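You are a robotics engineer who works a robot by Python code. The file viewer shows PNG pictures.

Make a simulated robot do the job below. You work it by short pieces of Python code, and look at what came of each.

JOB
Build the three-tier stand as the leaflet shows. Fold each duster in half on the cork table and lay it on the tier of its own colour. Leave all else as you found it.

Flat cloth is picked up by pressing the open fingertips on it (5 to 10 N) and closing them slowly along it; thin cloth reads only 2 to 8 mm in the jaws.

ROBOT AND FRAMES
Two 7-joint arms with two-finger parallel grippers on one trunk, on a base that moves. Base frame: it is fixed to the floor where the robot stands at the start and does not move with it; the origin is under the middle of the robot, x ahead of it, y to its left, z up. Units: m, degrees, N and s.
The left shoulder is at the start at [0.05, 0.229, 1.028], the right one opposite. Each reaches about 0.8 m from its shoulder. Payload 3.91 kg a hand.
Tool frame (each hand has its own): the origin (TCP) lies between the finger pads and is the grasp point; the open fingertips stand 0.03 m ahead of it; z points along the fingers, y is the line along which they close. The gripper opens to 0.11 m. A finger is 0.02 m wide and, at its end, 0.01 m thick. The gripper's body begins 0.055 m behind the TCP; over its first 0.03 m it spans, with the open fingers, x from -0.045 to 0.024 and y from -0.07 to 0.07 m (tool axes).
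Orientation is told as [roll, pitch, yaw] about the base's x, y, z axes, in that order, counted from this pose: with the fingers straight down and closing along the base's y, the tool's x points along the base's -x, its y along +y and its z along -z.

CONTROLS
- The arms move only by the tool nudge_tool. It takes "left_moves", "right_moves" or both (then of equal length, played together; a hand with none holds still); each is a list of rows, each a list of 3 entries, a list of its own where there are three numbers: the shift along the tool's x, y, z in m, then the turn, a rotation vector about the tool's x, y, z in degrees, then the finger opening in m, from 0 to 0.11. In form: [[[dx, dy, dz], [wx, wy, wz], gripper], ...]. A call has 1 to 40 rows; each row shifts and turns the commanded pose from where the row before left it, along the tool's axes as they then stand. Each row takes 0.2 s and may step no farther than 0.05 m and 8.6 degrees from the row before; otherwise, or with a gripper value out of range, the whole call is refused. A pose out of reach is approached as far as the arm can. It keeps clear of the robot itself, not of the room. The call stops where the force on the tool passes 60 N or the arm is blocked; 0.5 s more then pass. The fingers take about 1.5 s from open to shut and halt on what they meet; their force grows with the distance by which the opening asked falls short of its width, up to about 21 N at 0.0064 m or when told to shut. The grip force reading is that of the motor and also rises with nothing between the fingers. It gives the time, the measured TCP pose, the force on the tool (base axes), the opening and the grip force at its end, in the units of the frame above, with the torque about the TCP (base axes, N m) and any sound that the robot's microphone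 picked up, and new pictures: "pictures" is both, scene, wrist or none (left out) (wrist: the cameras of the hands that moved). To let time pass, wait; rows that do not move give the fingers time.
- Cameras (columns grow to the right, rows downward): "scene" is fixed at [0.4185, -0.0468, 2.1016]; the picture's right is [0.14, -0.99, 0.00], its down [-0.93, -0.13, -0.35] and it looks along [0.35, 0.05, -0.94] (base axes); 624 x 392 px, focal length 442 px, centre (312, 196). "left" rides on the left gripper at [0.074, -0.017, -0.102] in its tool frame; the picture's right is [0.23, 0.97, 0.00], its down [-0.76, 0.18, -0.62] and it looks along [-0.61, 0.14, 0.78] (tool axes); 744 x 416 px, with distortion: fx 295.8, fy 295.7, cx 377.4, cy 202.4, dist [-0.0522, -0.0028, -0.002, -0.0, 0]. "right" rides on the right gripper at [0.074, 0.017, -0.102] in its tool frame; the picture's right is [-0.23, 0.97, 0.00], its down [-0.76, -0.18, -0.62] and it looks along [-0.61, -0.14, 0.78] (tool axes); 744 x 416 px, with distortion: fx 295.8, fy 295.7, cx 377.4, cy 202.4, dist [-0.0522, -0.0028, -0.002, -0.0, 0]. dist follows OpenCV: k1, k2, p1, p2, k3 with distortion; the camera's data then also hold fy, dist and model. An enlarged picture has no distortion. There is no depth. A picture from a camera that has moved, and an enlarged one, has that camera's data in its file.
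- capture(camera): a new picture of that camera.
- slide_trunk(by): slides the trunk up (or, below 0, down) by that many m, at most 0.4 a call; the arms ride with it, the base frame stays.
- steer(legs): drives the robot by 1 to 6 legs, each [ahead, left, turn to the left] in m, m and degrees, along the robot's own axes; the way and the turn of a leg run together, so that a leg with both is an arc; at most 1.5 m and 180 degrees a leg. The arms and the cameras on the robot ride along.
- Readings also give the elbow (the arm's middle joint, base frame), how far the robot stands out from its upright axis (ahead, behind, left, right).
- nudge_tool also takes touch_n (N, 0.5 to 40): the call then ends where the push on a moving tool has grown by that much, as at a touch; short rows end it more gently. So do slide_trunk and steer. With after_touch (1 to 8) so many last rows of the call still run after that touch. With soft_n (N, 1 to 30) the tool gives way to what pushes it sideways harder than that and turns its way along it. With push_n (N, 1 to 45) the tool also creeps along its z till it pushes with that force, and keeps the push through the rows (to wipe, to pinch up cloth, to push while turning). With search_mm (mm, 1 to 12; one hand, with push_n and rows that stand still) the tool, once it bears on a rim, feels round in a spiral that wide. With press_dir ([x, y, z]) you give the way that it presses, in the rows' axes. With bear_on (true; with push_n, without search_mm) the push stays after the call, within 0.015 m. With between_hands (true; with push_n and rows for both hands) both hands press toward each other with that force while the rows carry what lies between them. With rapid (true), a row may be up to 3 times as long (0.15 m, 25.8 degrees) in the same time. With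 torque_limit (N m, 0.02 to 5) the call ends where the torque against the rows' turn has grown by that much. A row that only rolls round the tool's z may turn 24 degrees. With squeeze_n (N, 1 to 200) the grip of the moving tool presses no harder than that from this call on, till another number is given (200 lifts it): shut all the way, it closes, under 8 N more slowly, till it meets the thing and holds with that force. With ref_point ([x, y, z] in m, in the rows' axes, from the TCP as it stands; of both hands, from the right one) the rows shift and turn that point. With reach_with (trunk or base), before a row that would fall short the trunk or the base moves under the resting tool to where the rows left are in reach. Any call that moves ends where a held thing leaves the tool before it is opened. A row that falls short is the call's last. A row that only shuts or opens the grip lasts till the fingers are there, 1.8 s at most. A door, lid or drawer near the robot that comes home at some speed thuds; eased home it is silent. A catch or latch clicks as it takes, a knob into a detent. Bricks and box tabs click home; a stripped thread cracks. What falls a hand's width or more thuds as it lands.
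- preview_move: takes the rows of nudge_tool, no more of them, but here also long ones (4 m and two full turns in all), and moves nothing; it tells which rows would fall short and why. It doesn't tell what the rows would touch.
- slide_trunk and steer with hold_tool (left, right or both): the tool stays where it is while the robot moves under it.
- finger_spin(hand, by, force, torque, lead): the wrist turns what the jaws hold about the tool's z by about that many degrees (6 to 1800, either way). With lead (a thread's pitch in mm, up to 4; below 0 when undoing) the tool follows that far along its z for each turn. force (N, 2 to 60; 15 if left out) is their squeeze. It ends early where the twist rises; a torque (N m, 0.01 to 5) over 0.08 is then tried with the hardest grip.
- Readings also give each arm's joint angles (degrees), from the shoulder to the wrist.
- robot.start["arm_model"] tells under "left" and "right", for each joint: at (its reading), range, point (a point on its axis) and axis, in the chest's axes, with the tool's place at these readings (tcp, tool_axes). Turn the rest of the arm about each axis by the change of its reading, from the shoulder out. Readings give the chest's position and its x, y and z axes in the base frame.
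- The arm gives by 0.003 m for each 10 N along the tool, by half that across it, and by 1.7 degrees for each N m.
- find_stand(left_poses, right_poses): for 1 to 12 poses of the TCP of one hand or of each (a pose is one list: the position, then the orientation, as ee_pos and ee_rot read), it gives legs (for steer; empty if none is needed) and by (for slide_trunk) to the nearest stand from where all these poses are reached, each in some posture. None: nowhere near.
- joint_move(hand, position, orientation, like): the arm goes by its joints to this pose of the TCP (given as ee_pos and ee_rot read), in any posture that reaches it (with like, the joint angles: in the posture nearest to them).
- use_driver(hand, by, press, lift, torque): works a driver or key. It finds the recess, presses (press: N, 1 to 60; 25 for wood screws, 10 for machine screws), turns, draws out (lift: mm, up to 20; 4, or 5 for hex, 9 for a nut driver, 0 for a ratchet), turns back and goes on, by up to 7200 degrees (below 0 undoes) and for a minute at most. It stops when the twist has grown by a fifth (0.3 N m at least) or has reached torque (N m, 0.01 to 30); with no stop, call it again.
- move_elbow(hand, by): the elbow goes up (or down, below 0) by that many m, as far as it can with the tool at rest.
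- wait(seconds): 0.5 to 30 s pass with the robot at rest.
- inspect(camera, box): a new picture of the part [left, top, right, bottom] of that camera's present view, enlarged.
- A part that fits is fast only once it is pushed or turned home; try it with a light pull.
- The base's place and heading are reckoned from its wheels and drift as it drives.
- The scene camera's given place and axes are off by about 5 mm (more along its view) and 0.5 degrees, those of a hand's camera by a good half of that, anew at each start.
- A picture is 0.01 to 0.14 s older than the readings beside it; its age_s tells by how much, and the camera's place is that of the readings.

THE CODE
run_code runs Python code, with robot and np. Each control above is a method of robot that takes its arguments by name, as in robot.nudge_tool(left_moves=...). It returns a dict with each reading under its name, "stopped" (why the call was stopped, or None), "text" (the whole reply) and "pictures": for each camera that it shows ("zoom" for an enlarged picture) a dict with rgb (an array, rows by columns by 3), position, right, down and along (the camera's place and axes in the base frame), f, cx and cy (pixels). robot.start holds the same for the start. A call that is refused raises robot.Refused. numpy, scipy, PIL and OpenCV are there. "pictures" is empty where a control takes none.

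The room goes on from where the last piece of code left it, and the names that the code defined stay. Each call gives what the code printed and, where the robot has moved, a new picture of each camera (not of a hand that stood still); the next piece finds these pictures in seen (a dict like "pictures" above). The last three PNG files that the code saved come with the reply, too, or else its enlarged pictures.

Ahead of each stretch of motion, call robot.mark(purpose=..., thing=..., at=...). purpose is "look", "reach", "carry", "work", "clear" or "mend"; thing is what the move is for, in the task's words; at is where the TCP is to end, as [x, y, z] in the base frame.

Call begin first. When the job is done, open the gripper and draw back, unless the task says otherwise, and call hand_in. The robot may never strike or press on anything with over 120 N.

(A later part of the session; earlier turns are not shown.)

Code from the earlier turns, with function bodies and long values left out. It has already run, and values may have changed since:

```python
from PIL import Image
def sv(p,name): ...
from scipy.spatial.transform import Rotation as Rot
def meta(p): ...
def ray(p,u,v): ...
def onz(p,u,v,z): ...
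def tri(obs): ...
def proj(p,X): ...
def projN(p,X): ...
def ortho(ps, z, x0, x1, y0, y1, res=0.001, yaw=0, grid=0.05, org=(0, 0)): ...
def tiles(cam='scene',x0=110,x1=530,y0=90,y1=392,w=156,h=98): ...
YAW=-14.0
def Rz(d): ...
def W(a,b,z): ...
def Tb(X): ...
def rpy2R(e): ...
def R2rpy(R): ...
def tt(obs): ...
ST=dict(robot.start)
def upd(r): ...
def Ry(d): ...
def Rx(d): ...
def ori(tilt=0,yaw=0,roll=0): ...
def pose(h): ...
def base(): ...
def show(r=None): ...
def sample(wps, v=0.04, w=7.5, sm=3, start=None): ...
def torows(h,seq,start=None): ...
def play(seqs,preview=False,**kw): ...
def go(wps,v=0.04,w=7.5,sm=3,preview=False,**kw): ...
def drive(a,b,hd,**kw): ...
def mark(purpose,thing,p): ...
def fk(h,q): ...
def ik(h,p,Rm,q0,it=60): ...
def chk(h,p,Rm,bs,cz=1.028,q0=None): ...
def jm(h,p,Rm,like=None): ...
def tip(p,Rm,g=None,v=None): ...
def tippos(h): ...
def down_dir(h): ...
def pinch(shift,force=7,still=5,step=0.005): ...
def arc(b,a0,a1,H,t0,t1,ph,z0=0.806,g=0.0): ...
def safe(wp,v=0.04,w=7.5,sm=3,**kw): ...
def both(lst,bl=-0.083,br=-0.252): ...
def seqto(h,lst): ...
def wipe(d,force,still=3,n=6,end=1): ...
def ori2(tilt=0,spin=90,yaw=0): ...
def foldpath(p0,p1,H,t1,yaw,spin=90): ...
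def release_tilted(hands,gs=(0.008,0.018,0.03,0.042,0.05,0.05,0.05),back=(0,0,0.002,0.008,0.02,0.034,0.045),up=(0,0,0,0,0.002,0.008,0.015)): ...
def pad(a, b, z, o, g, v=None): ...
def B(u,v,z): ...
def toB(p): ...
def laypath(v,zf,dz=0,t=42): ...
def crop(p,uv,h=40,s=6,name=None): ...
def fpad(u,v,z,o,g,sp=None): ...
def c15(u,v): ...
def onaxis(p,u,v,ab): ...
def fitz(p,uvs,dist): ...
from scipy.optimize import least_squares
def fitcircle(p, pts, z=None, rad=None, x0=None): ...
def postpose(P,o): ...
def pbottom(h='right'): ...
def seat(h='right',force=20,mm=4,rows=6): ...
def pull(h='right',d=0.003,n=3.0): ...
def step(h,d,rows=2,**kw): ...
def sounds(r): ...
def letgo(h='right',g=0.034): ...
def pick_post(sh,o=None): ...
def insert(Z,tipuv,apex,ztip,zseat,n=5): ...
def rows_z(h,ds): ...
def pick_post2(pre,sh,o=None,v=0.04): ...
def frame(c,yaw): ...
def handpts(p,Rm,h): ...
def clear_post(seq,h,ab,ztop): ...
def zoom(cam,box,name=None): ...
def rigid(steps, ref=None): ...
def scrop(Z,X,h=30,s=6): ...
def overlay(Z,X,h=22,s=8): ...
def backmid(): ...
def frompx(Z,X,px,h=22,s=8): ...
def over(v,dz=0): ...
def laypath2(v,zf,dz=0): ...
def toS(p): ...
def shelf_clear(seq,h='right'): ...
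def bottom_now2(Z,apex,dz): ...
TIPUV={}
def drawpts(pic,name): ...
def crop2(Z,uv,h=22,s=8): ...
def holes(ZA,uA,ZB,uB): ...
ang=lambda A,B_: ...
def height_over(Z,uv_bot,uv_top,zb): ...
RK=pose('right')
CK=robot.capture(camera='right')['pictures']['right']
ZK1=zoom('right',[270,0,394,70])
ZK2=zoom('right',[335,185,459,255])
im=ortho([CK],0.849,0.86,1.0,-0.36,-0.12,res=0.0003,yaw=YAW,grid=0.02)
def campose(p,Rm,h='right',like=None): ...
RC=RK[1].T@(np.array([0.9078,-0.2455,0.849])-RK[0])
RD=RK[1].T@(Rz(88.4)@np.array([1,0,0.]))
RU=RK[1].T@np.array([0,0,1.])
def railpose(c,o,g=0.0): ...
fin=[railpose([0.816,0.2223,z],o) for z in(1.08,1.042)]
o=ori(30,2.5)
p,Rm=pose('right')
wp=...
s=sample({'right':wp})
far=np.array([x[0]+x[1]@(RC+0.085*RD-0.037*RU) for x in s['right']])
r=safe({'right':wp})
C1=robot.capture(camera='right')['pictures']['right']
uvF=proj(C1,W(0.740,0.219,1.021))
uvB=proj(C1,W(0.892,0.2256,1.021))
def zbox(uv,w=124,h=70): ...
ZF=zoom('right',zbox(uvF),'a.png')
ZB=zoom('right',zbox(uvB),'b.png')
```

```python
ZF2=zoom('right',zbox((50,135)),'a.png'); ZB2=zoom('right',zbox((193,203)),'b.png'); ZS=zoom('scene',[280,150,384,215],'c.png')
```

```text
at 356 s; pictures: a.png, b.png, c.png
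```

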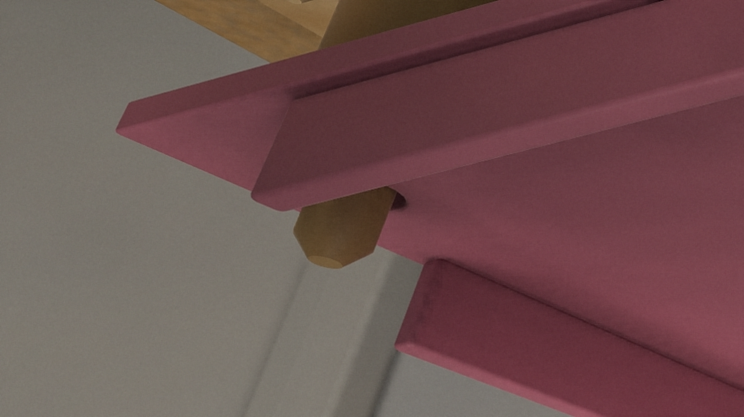

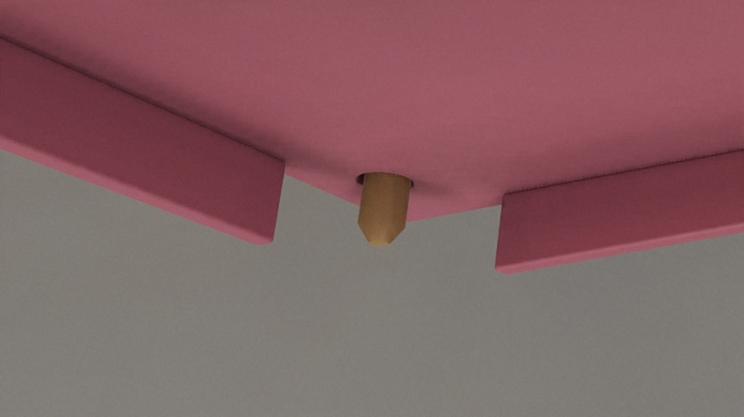

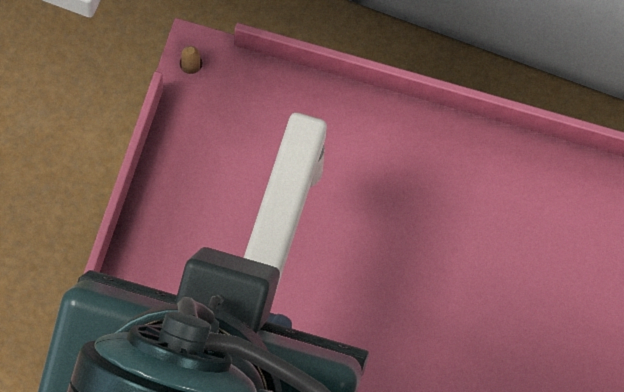

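```python
PINS={k:Tb(onz(Z,*uv,1.01)) for k,(Z,uv) in TIPUV.items()}; pc=np.mean(list(PINS.values()),0)
def fitpins(obs,x0,free_tilt=True):
    def model(x,k): return x[:3]+Rz(x[3])@Ry(x[4]*free_tilt)@Rx(x[5]*free_tilt)@(PINS[k]-pc)
    def f(x): return np.concatenate([proj(Z,W(*model(x,k)))-np.array(uv) for k,Z,uv in obs]+[x[4:]*1e-3])
    s=least_squares(f,np.r_[x0,0,0],x_scale=[.001,.001,.001,.1,.1,.1]); return {k:model(s.x,k) for k in PINS},s.x,s.fun.round(1)
obs=[('FL',ZF,(319,182)),('BL',ZB,(345,184)),('FR',ZF2,(324,262)),('BR',ZB2,(379,243))]
for ft in(0,1):
    M,x,res=fitpins(obs,[0.823,0.066,1.02,-2.3],ft); print(ft,x,res); print('   ',M)
p,Rm=pose('right'); c=p+Rm@RC; d=Rm@RD; u=Rm@RU
print('rail top centre',c,'dir',d,'yaw',np.degrees(np.arctan2(d[1],d[0])),'up',u)
# scene: far end of the bar and its direction
for dz in(0.06,0.07,0.08):
    e=Tb(onz(ZS,308,116,1.01+dz)); e2=Tb(onz(ZS,264,250,1.01+dz)); print(dz,'far end',e,'yaw',np.degrees(np.arctan2(*(e-e2)[1::-1])),'BL-leg',PINS['BL']-(e-0.008*(e-e2)/np.linalg.norm(e-e2)))
print('pin yaw scene',np.degrees(np.arctan2(*(PINS['BL']-PINS['FL'])[1::-1])))
```

```text
0 [ 0.8267  0.0637  1.0119 -2.6037  0.      0.    ] [ 0.2 -1.6 -1.7  1.1  2.1 -3.6 -1.1  6.7  0.   0. ]
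    {'BL': array([0.8977, 0.2233, 1.0119]), 'BR': array([ 0.9078, -0.0901,  1.0119]), 'FL': array([0.7455, 0.2175, 1.0119]), 'FR': array([ 0.7558, -0.096 ,  1.0119])}
1 [ 0.826   0.0633  1.0123 -2.2677  0.6149  0.3042] [-0.3  0.6  0.4 -0.7 -0.6 -0.8  0.9  0.8  0.   0. ]
    {'BL': array([0.8961, 0.2233, 1.0125]), 'BR': array([ 0.908 , -0.09  ,  1.0106]), 'FL': array([0.744 , 0.2166, 1.0141]), 'FR': array([ 0.7561, -0.0967,  1.0121])}
rail top centre [0.7655 0.1501 1.0901] dir [ 0.9992  0.041  -0.0035] yaw 2.3499987942466625 up [ 0.0036 -0.0014  1.    ]
0.06 far end [0.8646 0.1833 1.07  ] yaw 4.49470856050005 BL-leg [ 0.0445  0.0694 -0.06  ]
0.07 far end [0.8603 0.182  1.08  ] yaw 4.494708560500076 BL-leg [ 0.0488  0.0706 -0.07  ]
0.08 far end [0.856  0.1808 1.09  ] yaw 4.494708560500076 BL-leg [ 0.0532  0.0719 -0.08  ]
pin yaw scene 4.788737125360243
at 356 s; pictures: none, as the robot has not moved
```

```python
o=Rz(0.25)@Rm; tgt=c+[0.0546,0.0697,0]
wp=[railpose([tgt[0]-0.006,tgt[1]-0.008,1.078],o),railpose([tgt[0],tgt[1],1.063],o)+(0.014,)]
s=sample({'right':wp},v=0.03); print('shelf',shelf_clear(s['right']))
r=safe({'right':wp},v=0.03)
def railnow():
    p,Rm=pose('right'); d=Rm@RD; return p+Rm@RC,np.degrees(np.arctan2(d[1],d[0]))
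c1,y1=railnow(); print('hover',c1,y1,'target',tgt[:2])
def rail_down(tgt,zseat,n=6,yaw=None):
    p,Rm=pose('right'); c1,y1=railnow(); o=Rm if yaw is None else Rz(yaw-y1)@Rm
    zs=np.r_[c1[2]-0.004,np.arange(c1[2]-0.008,zseat-0.0065,-0.004)]
    r=play({'right':[railpose([tgt[0],tgt[1],z_],o) for z_ in zs]},touch_n=n)
    print('now',railnow(),'seat',zseat,'F',Tb(ST['right_ft_force']).round(1),'T',Tb(ST['right_torque']).round(2),r['stopped'],sounds(r)); return r
r=rail_down(tgt,1.034,yaw=2.6)
ZK4=zoom('right',[270,0,456,105],'a.png'); ZS=zoom('scene',[270,145,374,210],'b.png')
```

```text
shelf 0.01953802453517163
6 rows; every row is in reach
hover [0.82   0.2199 1.0629] 2.849999939718734 target [0.8201 0.2198]
now (array([0.8207, 0.2192, 1.0535]), np.float64(2.34999993971874)) seat 1.034 F [-0.2  0.1 -0.7] T [-0.03 -0.04  0.01] stopped in row 5 (right hand): the force on the tool changed by as much as was asked; the commanded pose now lies on the row's line, as far along as the tool got []
at 360 s; pictures: scene, right, a.png, b.png
```

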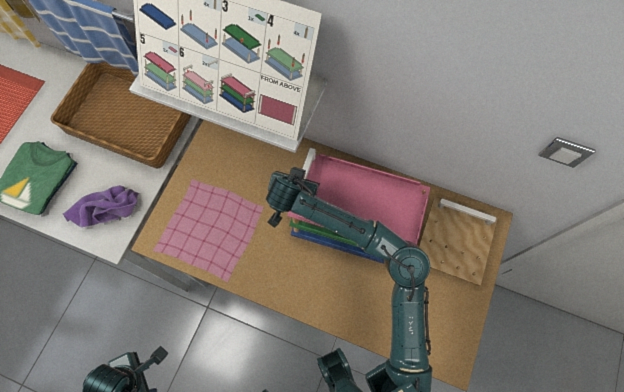

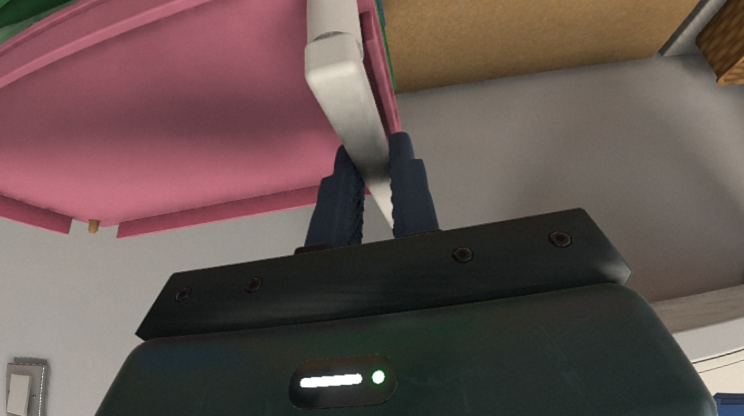

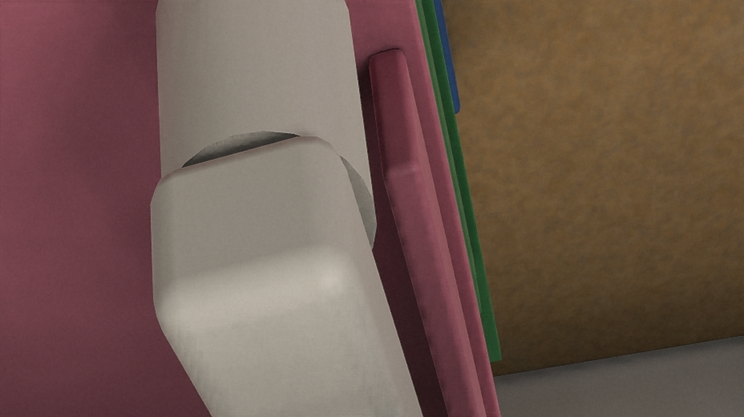

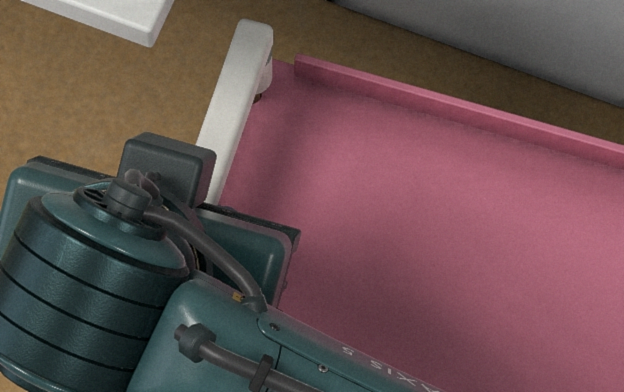

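```python
c1,y1=railnow(); dz=c1[2]-1.0133
e=Tb(onz(ZS,256,21.5,1.01+dz)); e2=Tb(onz(ZS,214,140,1.01+dz)); dd=(e-e2)/np.linalg.norm(e-e2)
print('scene far end',e,'yaw',np.degrees(np.arctan2(dd[1],dd[0])),'BL-leg',PINS['BL']-(e-0.008*dd))
print('rim top then',Tb(onz(ZF,405,322,1.016)),'now',Tb(onz(ZK4,402,172,1.016)))
print('rim foot then',Tb(onz(ZF,366,210,0.998)),'now',Tb(onz(ZK4,388,52,0.998)))
print(tt([(ZF,405,322),(ZK4,402,172)]),tt([(ZF,366,210),(ZK4,388,52)]))
ZB3=zoom('right',zbox((93,226)),'a.png')
ZS2=zoom('scene',[295,143,335,168],'b.png')
ZK5=zoom('right',[280,0,404,70],'c.png')
p,Rm=pose('right'); print('near leg',p+Rm@(RC-0.076*RD),'far leg',p+Rm@(RC+0.076*RD))
```

```text
scene far end [0.9108 0.2533 1.0502] yaw 4.335923746651427 BL-leg [-0.0017 -0.0006 -0.0402]
rim top then [0.7623 0.2286 1.016 ] now [0.762  0.2266 1.016 ]
rim foot then [0.7626 0.229  0.998 ] now [0.7616 0.2269 0.998 ]
(array([0.7586, 0.2268, 1.0199]), array([0.0002, 0.0002])) (array([0.7585, 0.2271, 1.0025]), array([0.0001, 0.0001]))
near leg [0.7447 0.2161 1.0536] far leg [0.8966 0.2224 1.0533]
at 360 s; pictures: a.png, b.png, c.png
```

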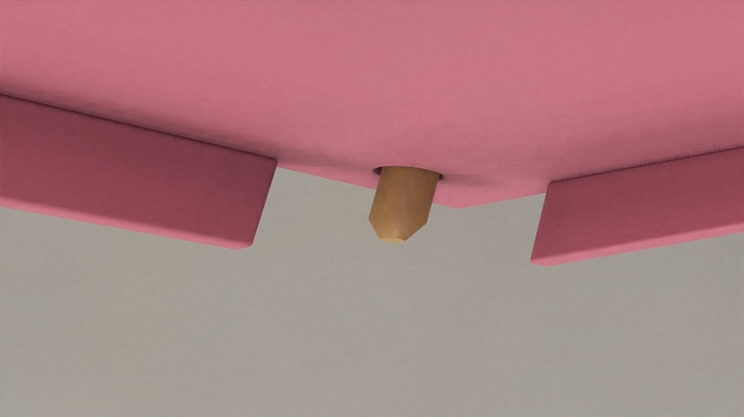

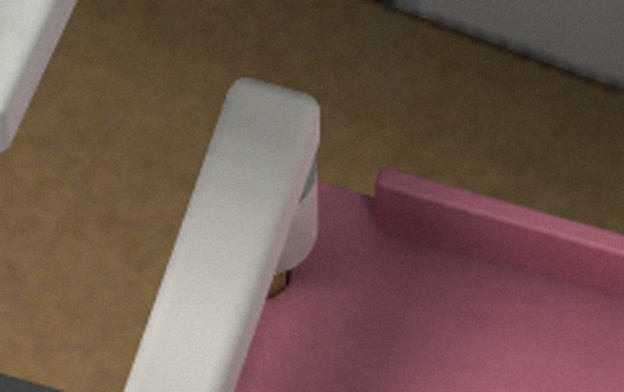

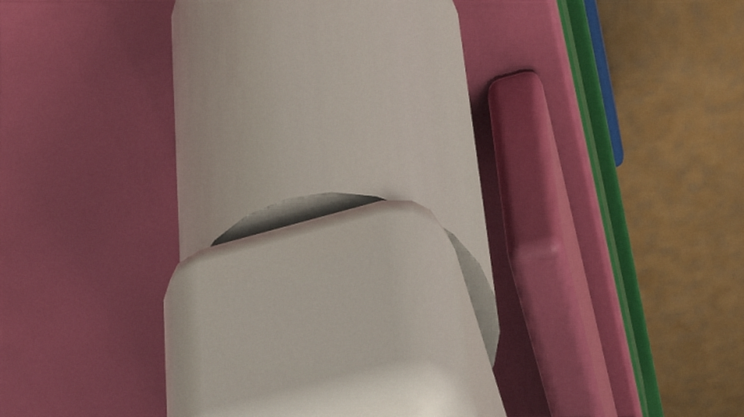

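```python
Zt,uvt=TIPUV['BL']; tipW=onz(Zt,*uvt,1.01); print('tip in zoom',proj(ZS2,tipW),'hole',proj(ZS2,tipW-[0,0,0.016]))
arc=[(318,232),(314,247),(303,261),(290,269),(278,273)]
for zb in(1.008,1.010,1.012,1.014):
    x,e_=fitcircle(ZS2,arc,z=zb,rad=0.009,x0=[0.901,0.252,0.009]); print(zb,x[:2],'pin-leg',PINS['BL'][:2]-x[:2],e_)
# hand view: tray points from the first picture
nrm=Rz(x_[3])@Ry(x_[4])@Rx(x_[5])@np.array([0,0,1.]) if False else np.cross(M['BL']-M['FL'],M['FL']-M['FR']); nrm/=np.linalg.norm(nrm)
def onplane(Z,uv,h):
    o_,d_=ray(Z,*uv); o_=Tb(o_); d_=Tb(d_); return o_+d_*((M['FL']+h*nrm-o_)@nrm)/(d_@nrm)
print('FL hole',onplane(ZF,(291,89),-0.016),[ (h,(onplane(ZF,(291,89),-h)-M['FL']).round(4)) for h in(0.014,0.015,0.016,0.017)])
pts=[(onplane(ZF,(405,322),0.0015),ZK4,(402,172)),(onplane(ZF,(366,210),-0.016),ZK4,(388,52)),(M['BR'],ZB3,(393,241)),(onplane(ZB2,(285,160),-0.016),ZB3,(276,159)),(onplane(ZB2,(503,194),-0.016),ZB3,(549,182))]
def f(x): return np.concatenate([proj(Z,W(*(P_+x[:3]+np.cross(np.radians(x[3:]),P_-M['FL']))))-np.array(uv) for P_,Z,uv in pts]+[x[3:]*3])
s_=least_squares(f,np.zeros(6),x_scale=[.001]*3+[.1]*3); print(s_.x,s_.fun.round(1))
mv=lambda P_: P_+s_.x[:3]+np.cross(np.radians(s_.x[3:]),P_-M['FL'])
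print('FL',mv(M['FL']),'BL',mv(M['BL']))
# near leg from its outline
cam=Tb(ZK5['position'])
def plane(Z,u1,u2):
    d1=Tb(ray(Z,*u1)[1]); d2=Tb(ray(Z,*u2)[1]); n=np.cross(d1,d2); return n/np.linalg.norm(n)
n1=plane(ZK5,(172,15),(179,255)); n2=plane(ZK5,(459,15),(498,325)); print(n1,n2,'axis',np.cross(n1,n2)/np.linalg.norm(np.cross(n1,n2)))
for rad in(0.0085,0.009):
    A=np.array([n1[:2],n2[:2]]); zc=1.03
    for sg in((1,-1),(-1,1)):
        xy=np.linalg.solve(A,np.array(sg)*rad+np.array([n1@cam-n1[2]*zc,n2@cam-n2[2]*zc]))
        if xy[0]>cam[0]: print(rad,'near leg',xy)
```

```text
tip in zoom [261.2572 237.6239] hole [261.3055 276.7478]
1.008 [0.9043 0.2522] pin-leg [-0.0032 -0.0002] 3.8305300050707133e-05
1.01 [0.9034 0.2519] pin-leg [-0.0023  0.0002] 3.915396955048514e-05
1.012 [0.9025 0.2515] pin-leg [-0.0014  0.0005] 4.056555191891617e-05
1.014 [0.9017 0.2512] pin-leg [-0.0005  0.0009] 4.225391514612459e-05
FL hole [0.7456 0.2179 0.998 ] [(0.014, array([ 0.    ,  0.0005, -0.014 ])), (0.015, array([ 0.0008,  0.0009, -0.015 ])), (0.016, array([ 0.0016,  0.0012, -0.016 ])), (0.017, array([ 0.0024,  0.0016, -0.017 ]))]
[-0.0022 -0.0022  0.0025 -0.0056  0.8615  0.2282] [ 1.  -1.  -1.1  1.  -4.7  1.6  2.1 -0.5  2.8 -1.3 -0.   2.6  0.7]
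FL [0.7417 0.2144 1.0166] BL [0.8938 0.2217 1.0127]
[-0.3426 -0.9395  0.0003] [-0.0938 -0.9956 -0.0014] axis [ 0.0062 -0.0019  1.    ]
0.0085 near leg [0.7421 0.2165]
0.009 near leg [0.7459 0.2157]
at 360 s; pictures: none, as the robot has not moved
```

```python
mark('mend','rail',pose('right')[0]+[-0.003,-0.001,-0.014])
p,Rm=pose('right'); c1,y1=railnow(); o=Rz(0.4)@Rm; tgt=c1+[-0.003,-0.001,0]
zs=[c1[2]+0.001,c1[2]+0.001,c1[2]-0.002,c1[2]-0.005,c1[2]-0.008,c1[2]-0.011,c1[2]-0.014,c1[2]-0.017,c1[2]-0.02]
r=play({'right':[railpose([tgt[0],tgt[1],z_],o) for z_ in zs]},touch_n=8)
print('now',railnow(),'tgt',tgt,'F',Tb(ST['right_ft_force']).round(1),'T',Tb(ST['right_torque']).round(2),r['stopped'],sounds(r))
ZS2=zoom('scene',[295,143,335,168],'a.png'); ZK5=zoom('right',[280,0,404,70],'b.png')
```

```text
now (array([0.8174, 0.2183, 1.0398]), np.float64(2.800008224671355)) tgt [0.8177 0.2182 1.0535] F [0.4 0.4 0.4] T [-0.01  0.04  0.  ] stopped in row 9 (right hand): the force on the tool changed by as much as was asked; the commanded pose now lies on the row's line, as far along as the tool got []
at 362 s; pictures: scene, right, a.png, b.png
```

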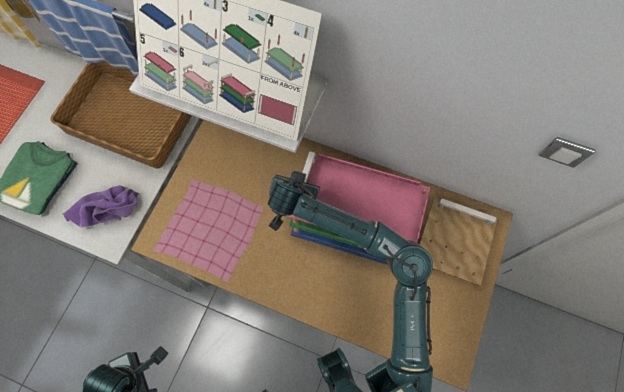

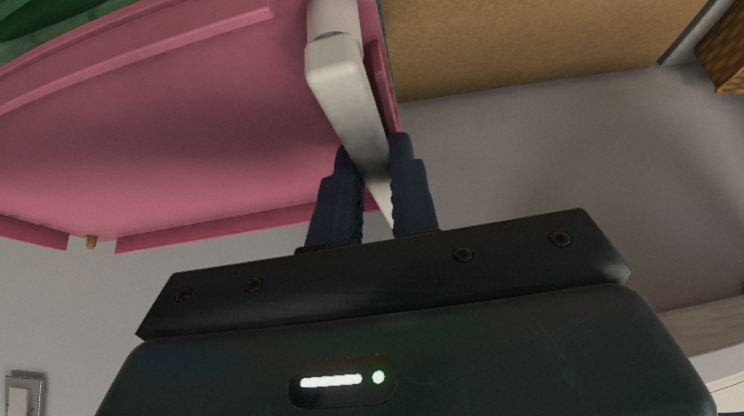

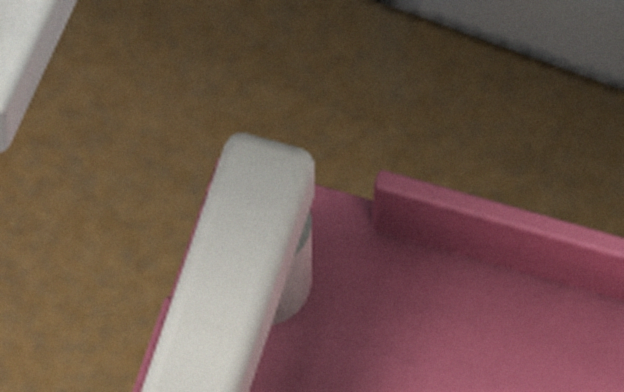

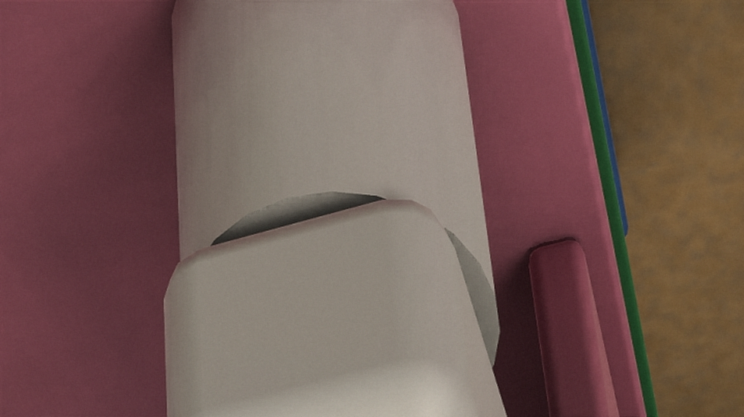

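```python
p,Rm=pose('right'); mark('clear','rail',p+[-0.03,0,0.05])
r=letgo(g=0.03); p,Rm=pose('right')
OB=Rz(-1.6)@Ry(-7)@ori(20,90); GB=np.array([0.9617,-0.264,0.8365])
wp=[(p+[-0.01,0,0.03],Rm,0.03,0.02),(np.array([0.755,0.15,1.105]),ori(28,12),0.03),(np.array([0.78,-0.10,1.10]),ori(24,55),0.03),(np.array([0.84,-0.25,1.03]),ori(20,82),0.03),tip([0.935,-0.264,0.91],OB,0.03),tip([0.947,-0.264,0.872],OB,0.03,0.022)]
s=sample({'right':wp}); print('shelf',shelf_clear(s['right']),'max a',max(handpts(x[0],x[1],'right')[:,0].max() for x in s['right']))
print(np.array([x[0]+0.03*x[1][:,2] for x in s['right']]).round(3))
mark('reach','rail',tip(GB,OB)[0])
r=safe({'right':wp}); show(r)
CR2=robot.capture(camera='right')['pictures']['right']
im=ortho([CR2],0.849,0.88,1.04,-0.36,-0.12,res=0.0003,yaw=YAW,grid=0.02); Image.fromarray(im).save('a.png')
ZS=zoom('scene',[270,135,400,240],'b.png')
```

```text
shelf 0.02975787086346253 max a 1.006279297304804
[[ 0.804  0.218  1.032]
 [ 0.799  0.217  1.045]
 [ 0.79   0.202  1.06 ]
 [ 0.778  0.173  1.072]
 [ 0.772  0.138  1.077]
 [ 0.773  0.101  1.077]
 [ 0.776  0.064  1.076]
 [ 0.779  0.027  1.075]
 [ 0.782 -0.01   1.074]
 [ 0.784 -0.048  1.074]
 [ 0.789 -0.084  1.07 ]
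 [ 0.798 -0.119  1.059]
 [ 0.809 -0.151  1.043]
 [ 0.821 -0.184  1.028]
 [ 0.834 -0.216  1.012]
 [ 0.852 -0.239  0.992]
 [ 0.877 -0.249  0.967]
 [ 0.904 -0.256  0.94 ]
 [ 0.927 -0.262  0.915]
 [ 0.94  -0.264  0.892]
 [ 0.945 -0.264  0.877]
 [ 0.947 -0.264  0.872]]
22 rows; every row is in reach
t 367.5 stopped: None
left p [0.2435 0.3825 1.0505] rpy [ -0.7   0.3 136.3] w 0.0442 grip 0.1 F [-0.1 -0.  -0.2] T [ 0.02 -0.01  0.  ] q [142.8, 56.1, -113.5, 110.4, -56.7, 100.1, -41.2] elb [-0.052  0.378  1.174]
right p [ 0.9436 -0.274   0.898 ] rpy [ -7.3 -20.   90.7] w 0.03 grip 0.1 F [-0.1  0.1  0.3] T [-0.03 -0.02  0.  ] q [104.6, 95.8, -92.1, 60.9, 100.2, -88.2, -74.6] elb [ 0.627 -0.388  1.025]
base [ 0.197 -0.063 48.9  ] chest z 1.0285
  > right joints allow a turn about the tool's z of: [240.0, -90.0]
at 367 s; pictures: scene, right, a.png, b.png
```

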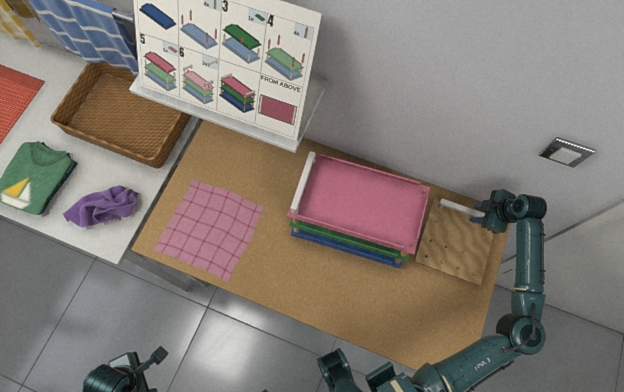

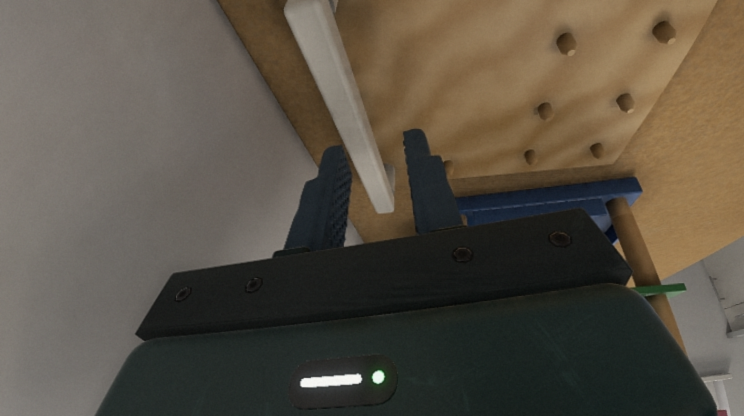

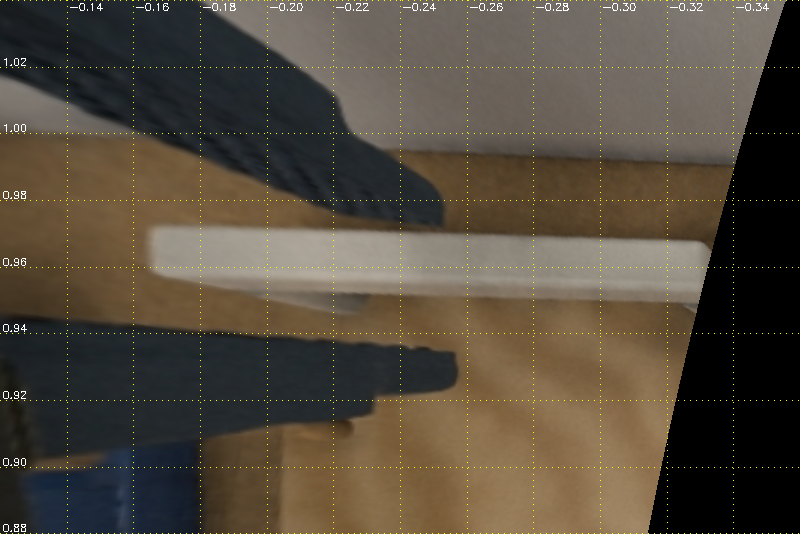

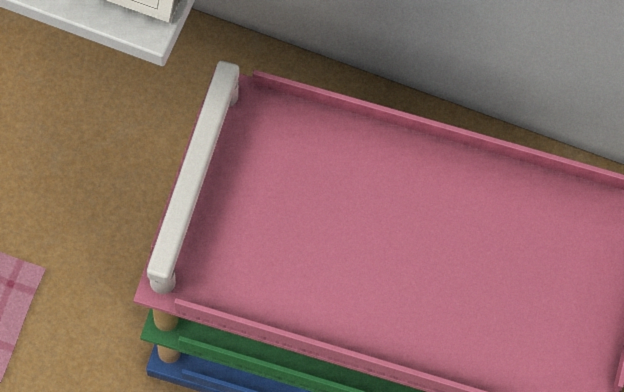

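```python
GB=np.array([0.9625,-0.2665,0.8365])
sq=[tip(x,OB,0.03) for x in ([0.951,-0.265,0.869],[0.955,-0.266,0.865],[0.9585,-0.2665,0.861],[0.9605,-0.2665,0.856],[0.961,-0.2665,0.851],[0.9615,-0.2665,0.846],[0.962,-0.2665,0.841],GB)]
r=play({'right':sq},touch_n=3); print(r['stopped'],tippos('right'),Tb(ST['right_ft_force']).round(1))
if r['stopped'] is None:
    p,Rm=pose('right'); r=play({'right':[(p,Rm,0.0)]},squeeze_n=5)
    print('grip',ST['right_width'],ST['right_finger_force'],tippos('right'),Tb(ST['right_ft_force']).round(1),Tb(ST['right_torque']).round(2))
RK2=pose('right'); CK2=robot.capture(camera='right')['pictures']['right']; ZK1=zoom('right',[280,0,404,70],'a.png')
```

```text
None [ 0.9617 -0.2661  0.8359] [0.4 0.1 0.1]
grip 0.016 5.1 [ 0.9617 -0.2664  0.8367] [-1.3  0.9  0.3] [-0.01  0.08  0.  ]
at 371 s; pictures: scene, right, a.png
```

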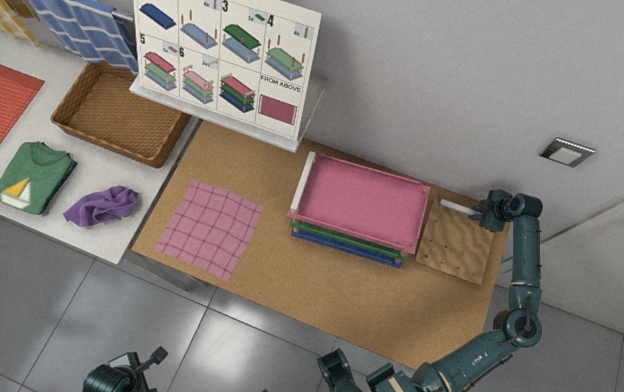

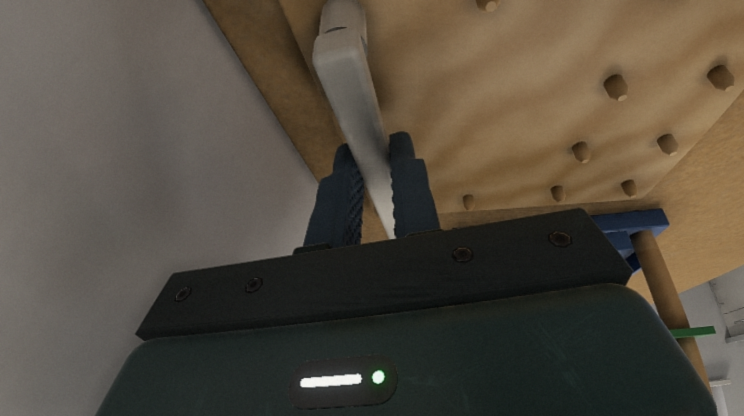

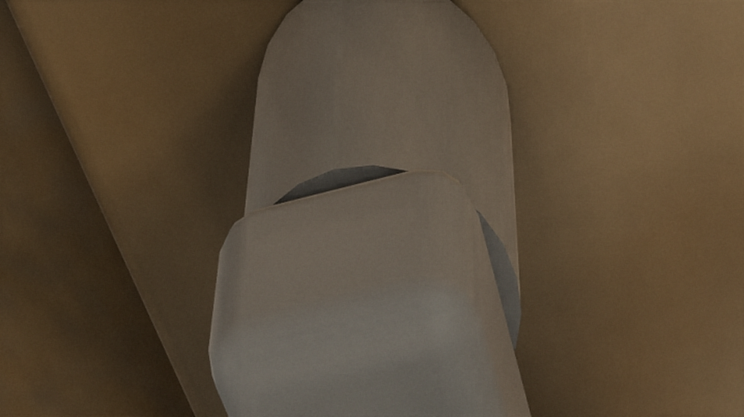

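```python
p,Rm=pose('right')
o=ori(20,2.6)
# nominal rail in the tool once it lies square in the pads
On=Rz(-1.6)@ori(20,90); 
RC=On.T@(np.array([0.9617+0.0005,-0.2485,0.849])-(np.array([0.9617,-0.2664,0.8367])-0.03*On[:,2])); RD=On.T@(Rz(88.4)@np.array([1,0,0.])); RU=On.T@np.array([0,0,1.])
mark('carry','rail',railpose([0.83,-0.095,1.04],o)[0])
sq=[(p+np.array(d_),Rm,0.0) for d_ in([-0.0002,0,0.003],[-0.0005,0,0.007],[-0.001,0,0.012],[-0.0015,0,0.018],[-0.004,0,0.026],[-0.012,0,0.038])]
r=play({'right':sq}); print(r['stopped'],sounds(r),ST['right_width'],Tb(ST['right_ft_force']).round(1))
ZK2=zoom('right',[280,0,404,70],'a.png')
```

```text
None [] 0.0156 [-0.   0.1 -0.6]
at 373 s; pictures: scene, right, a.png
```

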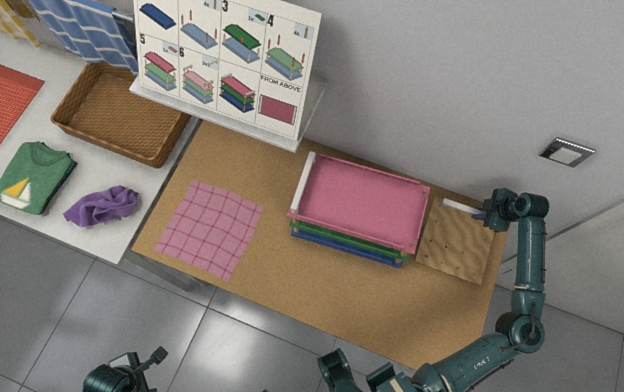

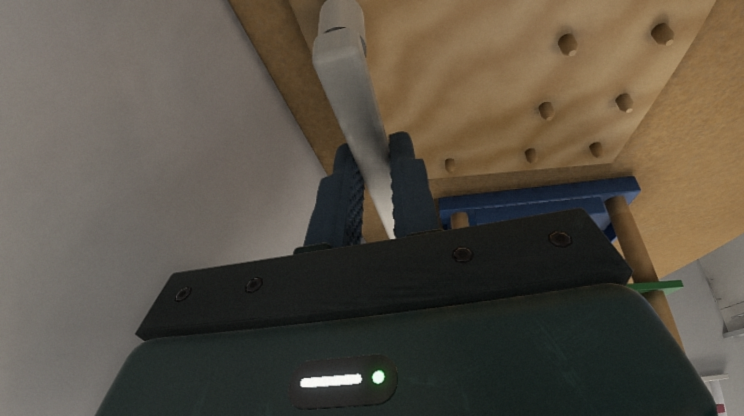

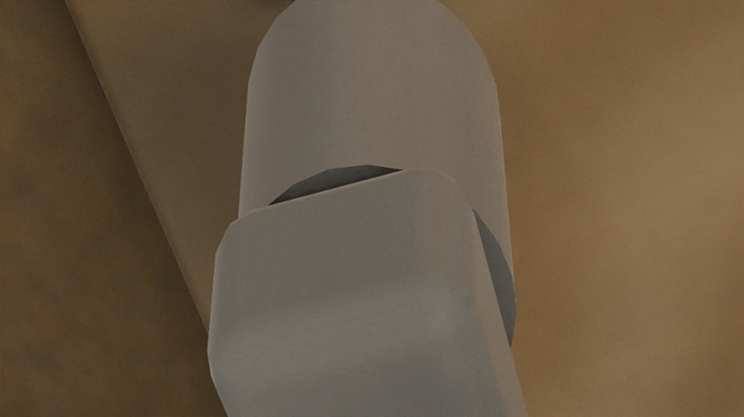

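```python
for c_ in ([0.785,-0.155,1.085],[0.78,-0.15,1.08]):
    p_,R_,_=railpose(c_,o); C_=campose(p_,R_); print(c_,proj(C_,W(0.755,-0.097,1.015)).round(),proj(C_,W(0.907,-0.09,1.015)).round())
wp=[railpose([0.90,-0.255,0.95],Rz(-8)@On),railpose([0.82,-0.23,1.05],ori(20,42)),railpose([0.775,-0.16,1.08],o)]
s=sample({'right':wp}); far=np.array([x[0]+x[1]@(RC+0.085*RD-0.037*RU) for x in s['right']]); print(far.round(3))
r=safe({'right':wp},squeeze_n=200); show(r)
C2=robot.capture(camera='right')['pictures']['right']
ZF=zoom('right',zbox(proj(C2,W(0.755,-0.097,1.013))),'a.png'); ZB=zoom('right',zbox(proj(C2,W(0.907,-0.09,1.013))),'b.png'); ZK3=zoom('right',[280,0,404,70],'c.png')
```

```text
[0.785, -0.155, 1.085] [467.  48.] [461. 191.]
[0.78, -0.15, 1.08] [460.  62.] [457. 199.]
[[ 0.95  -0.164  0.858]
 [ 0.936 -0.167  0.88 ]
 [ 0.92  -0.169  0.907]
 [ 0.911 -0.168  0.929]
 [ 0.906 -0.167  0.948]
 [ 0.901 -0.167  0.966]
 [ 0.894 -0.168  0.985]
 [ 0.888 -0.17   1.003]
 [ 0.884 -0.17   1.015]
 [ 0.882 -0.166  1.021]
 [ 0.879 -0.163  1.027]
 [ 0.874 -0.16   1.032]
 [ 0.868 -0.158  1.038]
 [ 0.862 -0.157  1.042]
 [ 0.86  -0.156  1.043]]
15 rows; every row is in reach
t 376.1 stopped: None
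left p [0.2437 0.3825 1.0507] rpy [ -0.7   0.3 136.3] w 0.0442 grip 0.0 F [-0.3  0.1  0. ] T [ 0.   -0.06  0.01] q [143.8, 55.8, -114.9, 110.4, -56.4, 99.5, -41.6] elb [-0.053  0.376  1.177]
right p [ 0.7464 -0.1598  1.0947] rpy [ -0.2 -20.1   2.9] w 0.0152 grip 21.3 F [ 0.1 -0.2 -0.8] T [ 0.02 -0.    0.02] q [39.3, 107.9, 0.1, 112.6, 101.7, -111.7, 62.1] elb [ 0.594 -0.403  1.116]
base [ 0.197 -0.063 48.9  ] chest z 1.0293
  > right joints allow a turn about the tool's z of: [120.0, -230.0]
at 376 s; pictures: scene, right, a.png, b.png, c.png
```

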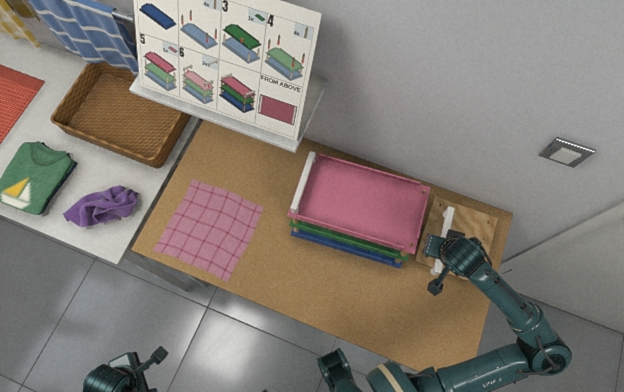

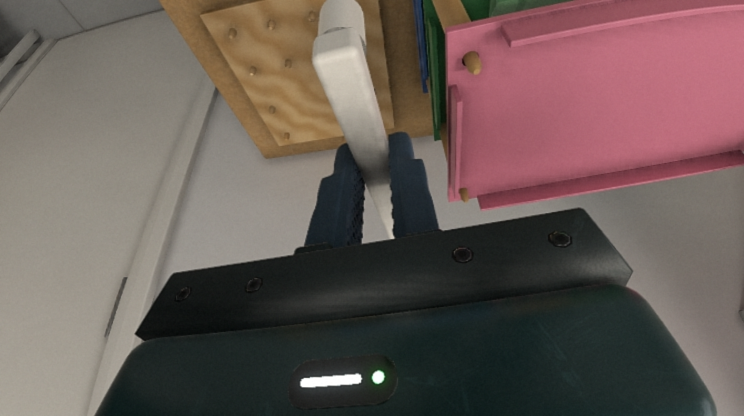

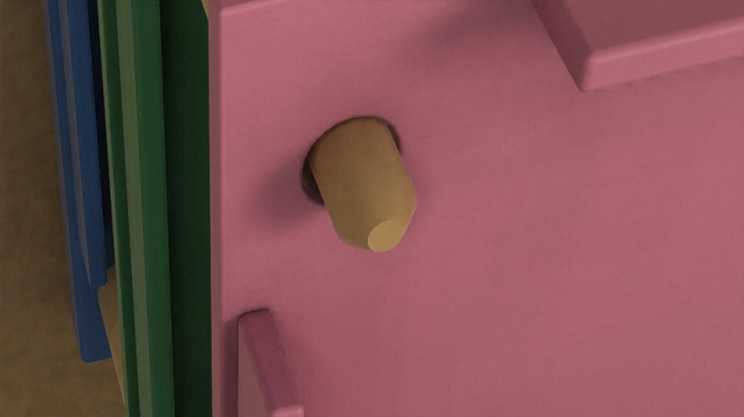

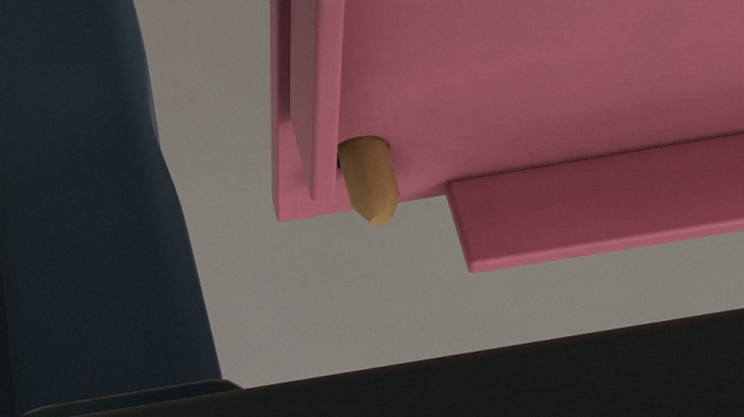

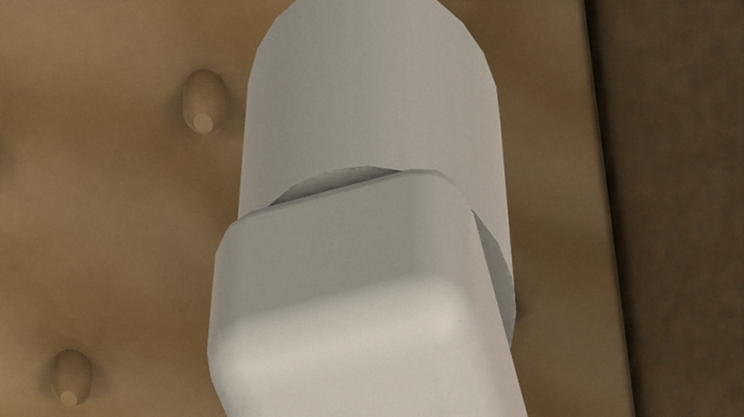

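```python
def nearleg(Z,l1,l2,r1,r2,zc):
    cam=Tb(Z['position']); n1=plane(Z,l1,l2); n2=plane(Z,r1,r2); ax=np.cross(n1,n2); ax/=np.linalg.norm(ax)*np.sign(ax[2])
    A=np.array([n1[:2],n2[:2]])
    for sg in((1,-1),(-1,1)):
        xy=np.linalg.solve(A,np.array(sg)*0.009+np.array([n1@cam-n1[2]*zc,n2@cam-n2[2]*zc]))
        if xy[0]>cam[0]: return xy,ax
c,y=railnow(); p,Rm=pose('right')
print('model centre',c,y,'near',p+Rm@(RC-0.076*RD))
print('near leg',nearleg(ZK3,(246.5,100),(239,212),(498.5,100),(515,305),c[2]-0.037))
for z in(1.010,1.013,1.016):
    F_,B_=Tb(onz(ZF,385,236,z)),Tb(onz(ZB,380,220,z)); print(z,F_,B_,np.linalg.norm(F_-B_),np.degrees(np.arctan2(*(B_-F_)[1::-1])))
S1=zoom('scene',[430,197,470,222]); S2=zoom('scene',[416,262,456,287]); S3=zoom('scene',[292,143,332,168]); S4=zoom('scene',[274,198,314,223])
Image.fromarray(np.vstack([np.hstack([S1['rgb'],S2['rgb']]),np.hstack([S3['rgb'],S4['rgb']])]).astype(np.uint8)).save('a.png')
```

```text
model centre [ 0.7746 -0.1584  1.0789] 2.8315959895797542 near [ 0.6987 -0.1622  1.0787]
near leg (array([ 0.7002, -0.1623]), array([ 0.0174, -0.0126,  0.9998]))
1.01 [ 0.7599 -0.0939  1.01  ] [ 0.9169 -0.0869  1.01  ] 0.1572461848084202 2.558614154040324
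1.013 [ 0.7576 -0.0949  1.013 ] [ 0.9116 -0.088   1.013 ] 0.15422028003340263 2.558614154040323
1.016 [ 0.7553 -0.0959  1.016 ] [ 0.9063 -0.0892  1.016 ] 0.15119437525838486 2.558614154040341
at 376 s; pictures: a.png
```

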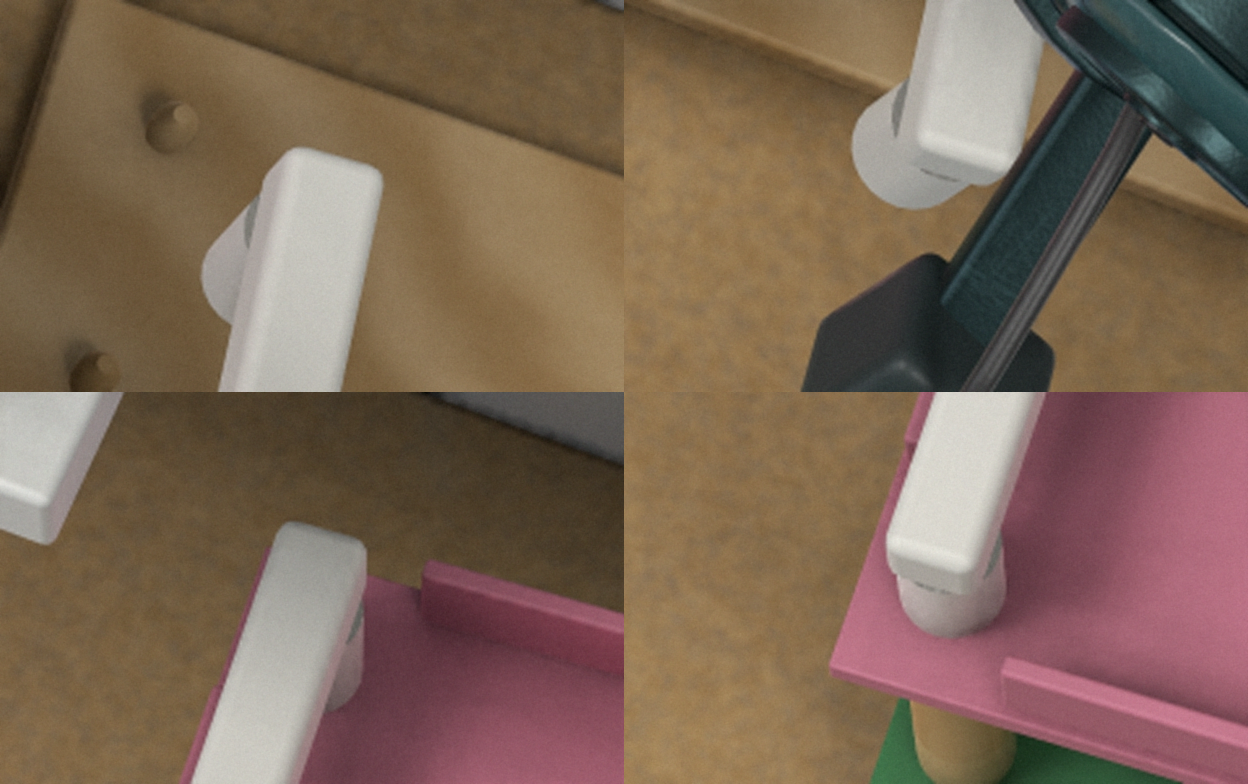

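```python
arcN=[(229,145),(233,168),(247,192),(268,204),(291,208),(315,203),(238,114)]; arcF=[(202,274),(205,294),(215,312),(230,324),(206,253)]
for zb in(1.032,1.036,1.040):
    xn,e1=fitcircle(S2,arcN,z=zb,rad=0.009,x0=[0.72,-0.14,0.009]); xf,e2=fitcircle(S1,arcF,z=zb-0.0015,rad=0.009,x0=[0.87,-0.127,0.009])
    print(zb,'near',xn[:2],'far',xf[:2],'len',np.linalg.norm(xn[:2]-xf[:2]),'shift',Rz(-2.3)[:2,:2]@(PINS['FR'][:2]-xn[:2]),Rz(-2.3)[:2,:2]@(PINS['BR'][:2]-xf[:2]),round(e1,4),round(e2,4))
xs,_=fitcircle(S4,[(900-624,197),(905-624,218),(922-624,236),(950-624,244),(980-624,236),(1000-624,215),(1005-624,195)],z=0.996,rad=0.009,x0=[0.75,0.24,0.009]); print('left rail near leg',xs,PINS['FL'])
```

```text
1.032 near [ 0.7208 -0.1423] far [ 0.8727 -0.13  ] len 0.15233032735336174 shift [0.0558 0.0668] [0.0556 0.0672] 0.0003 0.0001
1.036 near [ 0.7197 -0.1416] far [ 0.871  -0.1293] len 0.15174621098249483 shift [0.0569 0.066 ] [0.0572 0.0665] 0.0003 0.0001
1.04 near [ 0.7186 -0.1409] far [ 0.8693 -0.1287] len 0.15116205356729828 shift [0.0579 0.0653] [0.0589 0.0658] 0.0003 0.0001
left rail near leg [0.7497 0.2384 0.009 ] [0.7494 0.2393 1.01  ]
at 376 s; pictures: none, as the robot has not moved
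```

```python
p,Rm=pose('right'); ax=np.array([0.0112,-0.0107,1.]); ax/=np.linalg.norm(ax)
bm=c-0.037*ax; RBM=Rm.T@(bm-p); o=Rz(-0.1)@Rx(-0.6)@Ry(-0.64)@Rm
def bmpose(x,o): return (np.array(x)-o@RBM,o,0.0)
tg=bm[:2]+[0.056,0.0663]
r=safe({'right':[bmpose([tg[0]-0.006,tg[1]-0.008,1.036],o),bmpose([tg[0],tg[1],1.0225],o)+(0.014,)]},v=0.03)
p,Rm=pose('right'); print('bottom mid',p+Rm@RBM,'target',tg,'rot err',np.degrees(Rot.from_matrix(Rm@o.T).as_rotvec()).round(2))
def sbox(X):
    uv=proj(seen['scene'],W(*X)); return [int(uv[0])-20,int(uv[1])-14,int(uv[0])+20,int(uv[1])+11]
S1=zoom('scene',sbox(PINS['BR'])); S2=zoom('scene',sbox(PINS['FR']))
Image.fromarray(np.hstack([S1['rgb'],S2['rgb']]).astype(np.uint8)).save('a.png'); print(proj(S1,W(*PINS['BR'])),proj(S2,W(*PINS['FR'])))
ZK5=zoom('right',[280,0,404,70],'b.png')
```

```text
6 rows; every row is in reach
bottom mid [ 0.8309 -0.0924  1.0227] target [ 0.8302 -0.0917] rot err [ 0.17 -0.18 -0.38]
[318.4484 226.5286] [324.9025 231.7609]
at 378 s; pictures: scene, right, a.png, b.png
```

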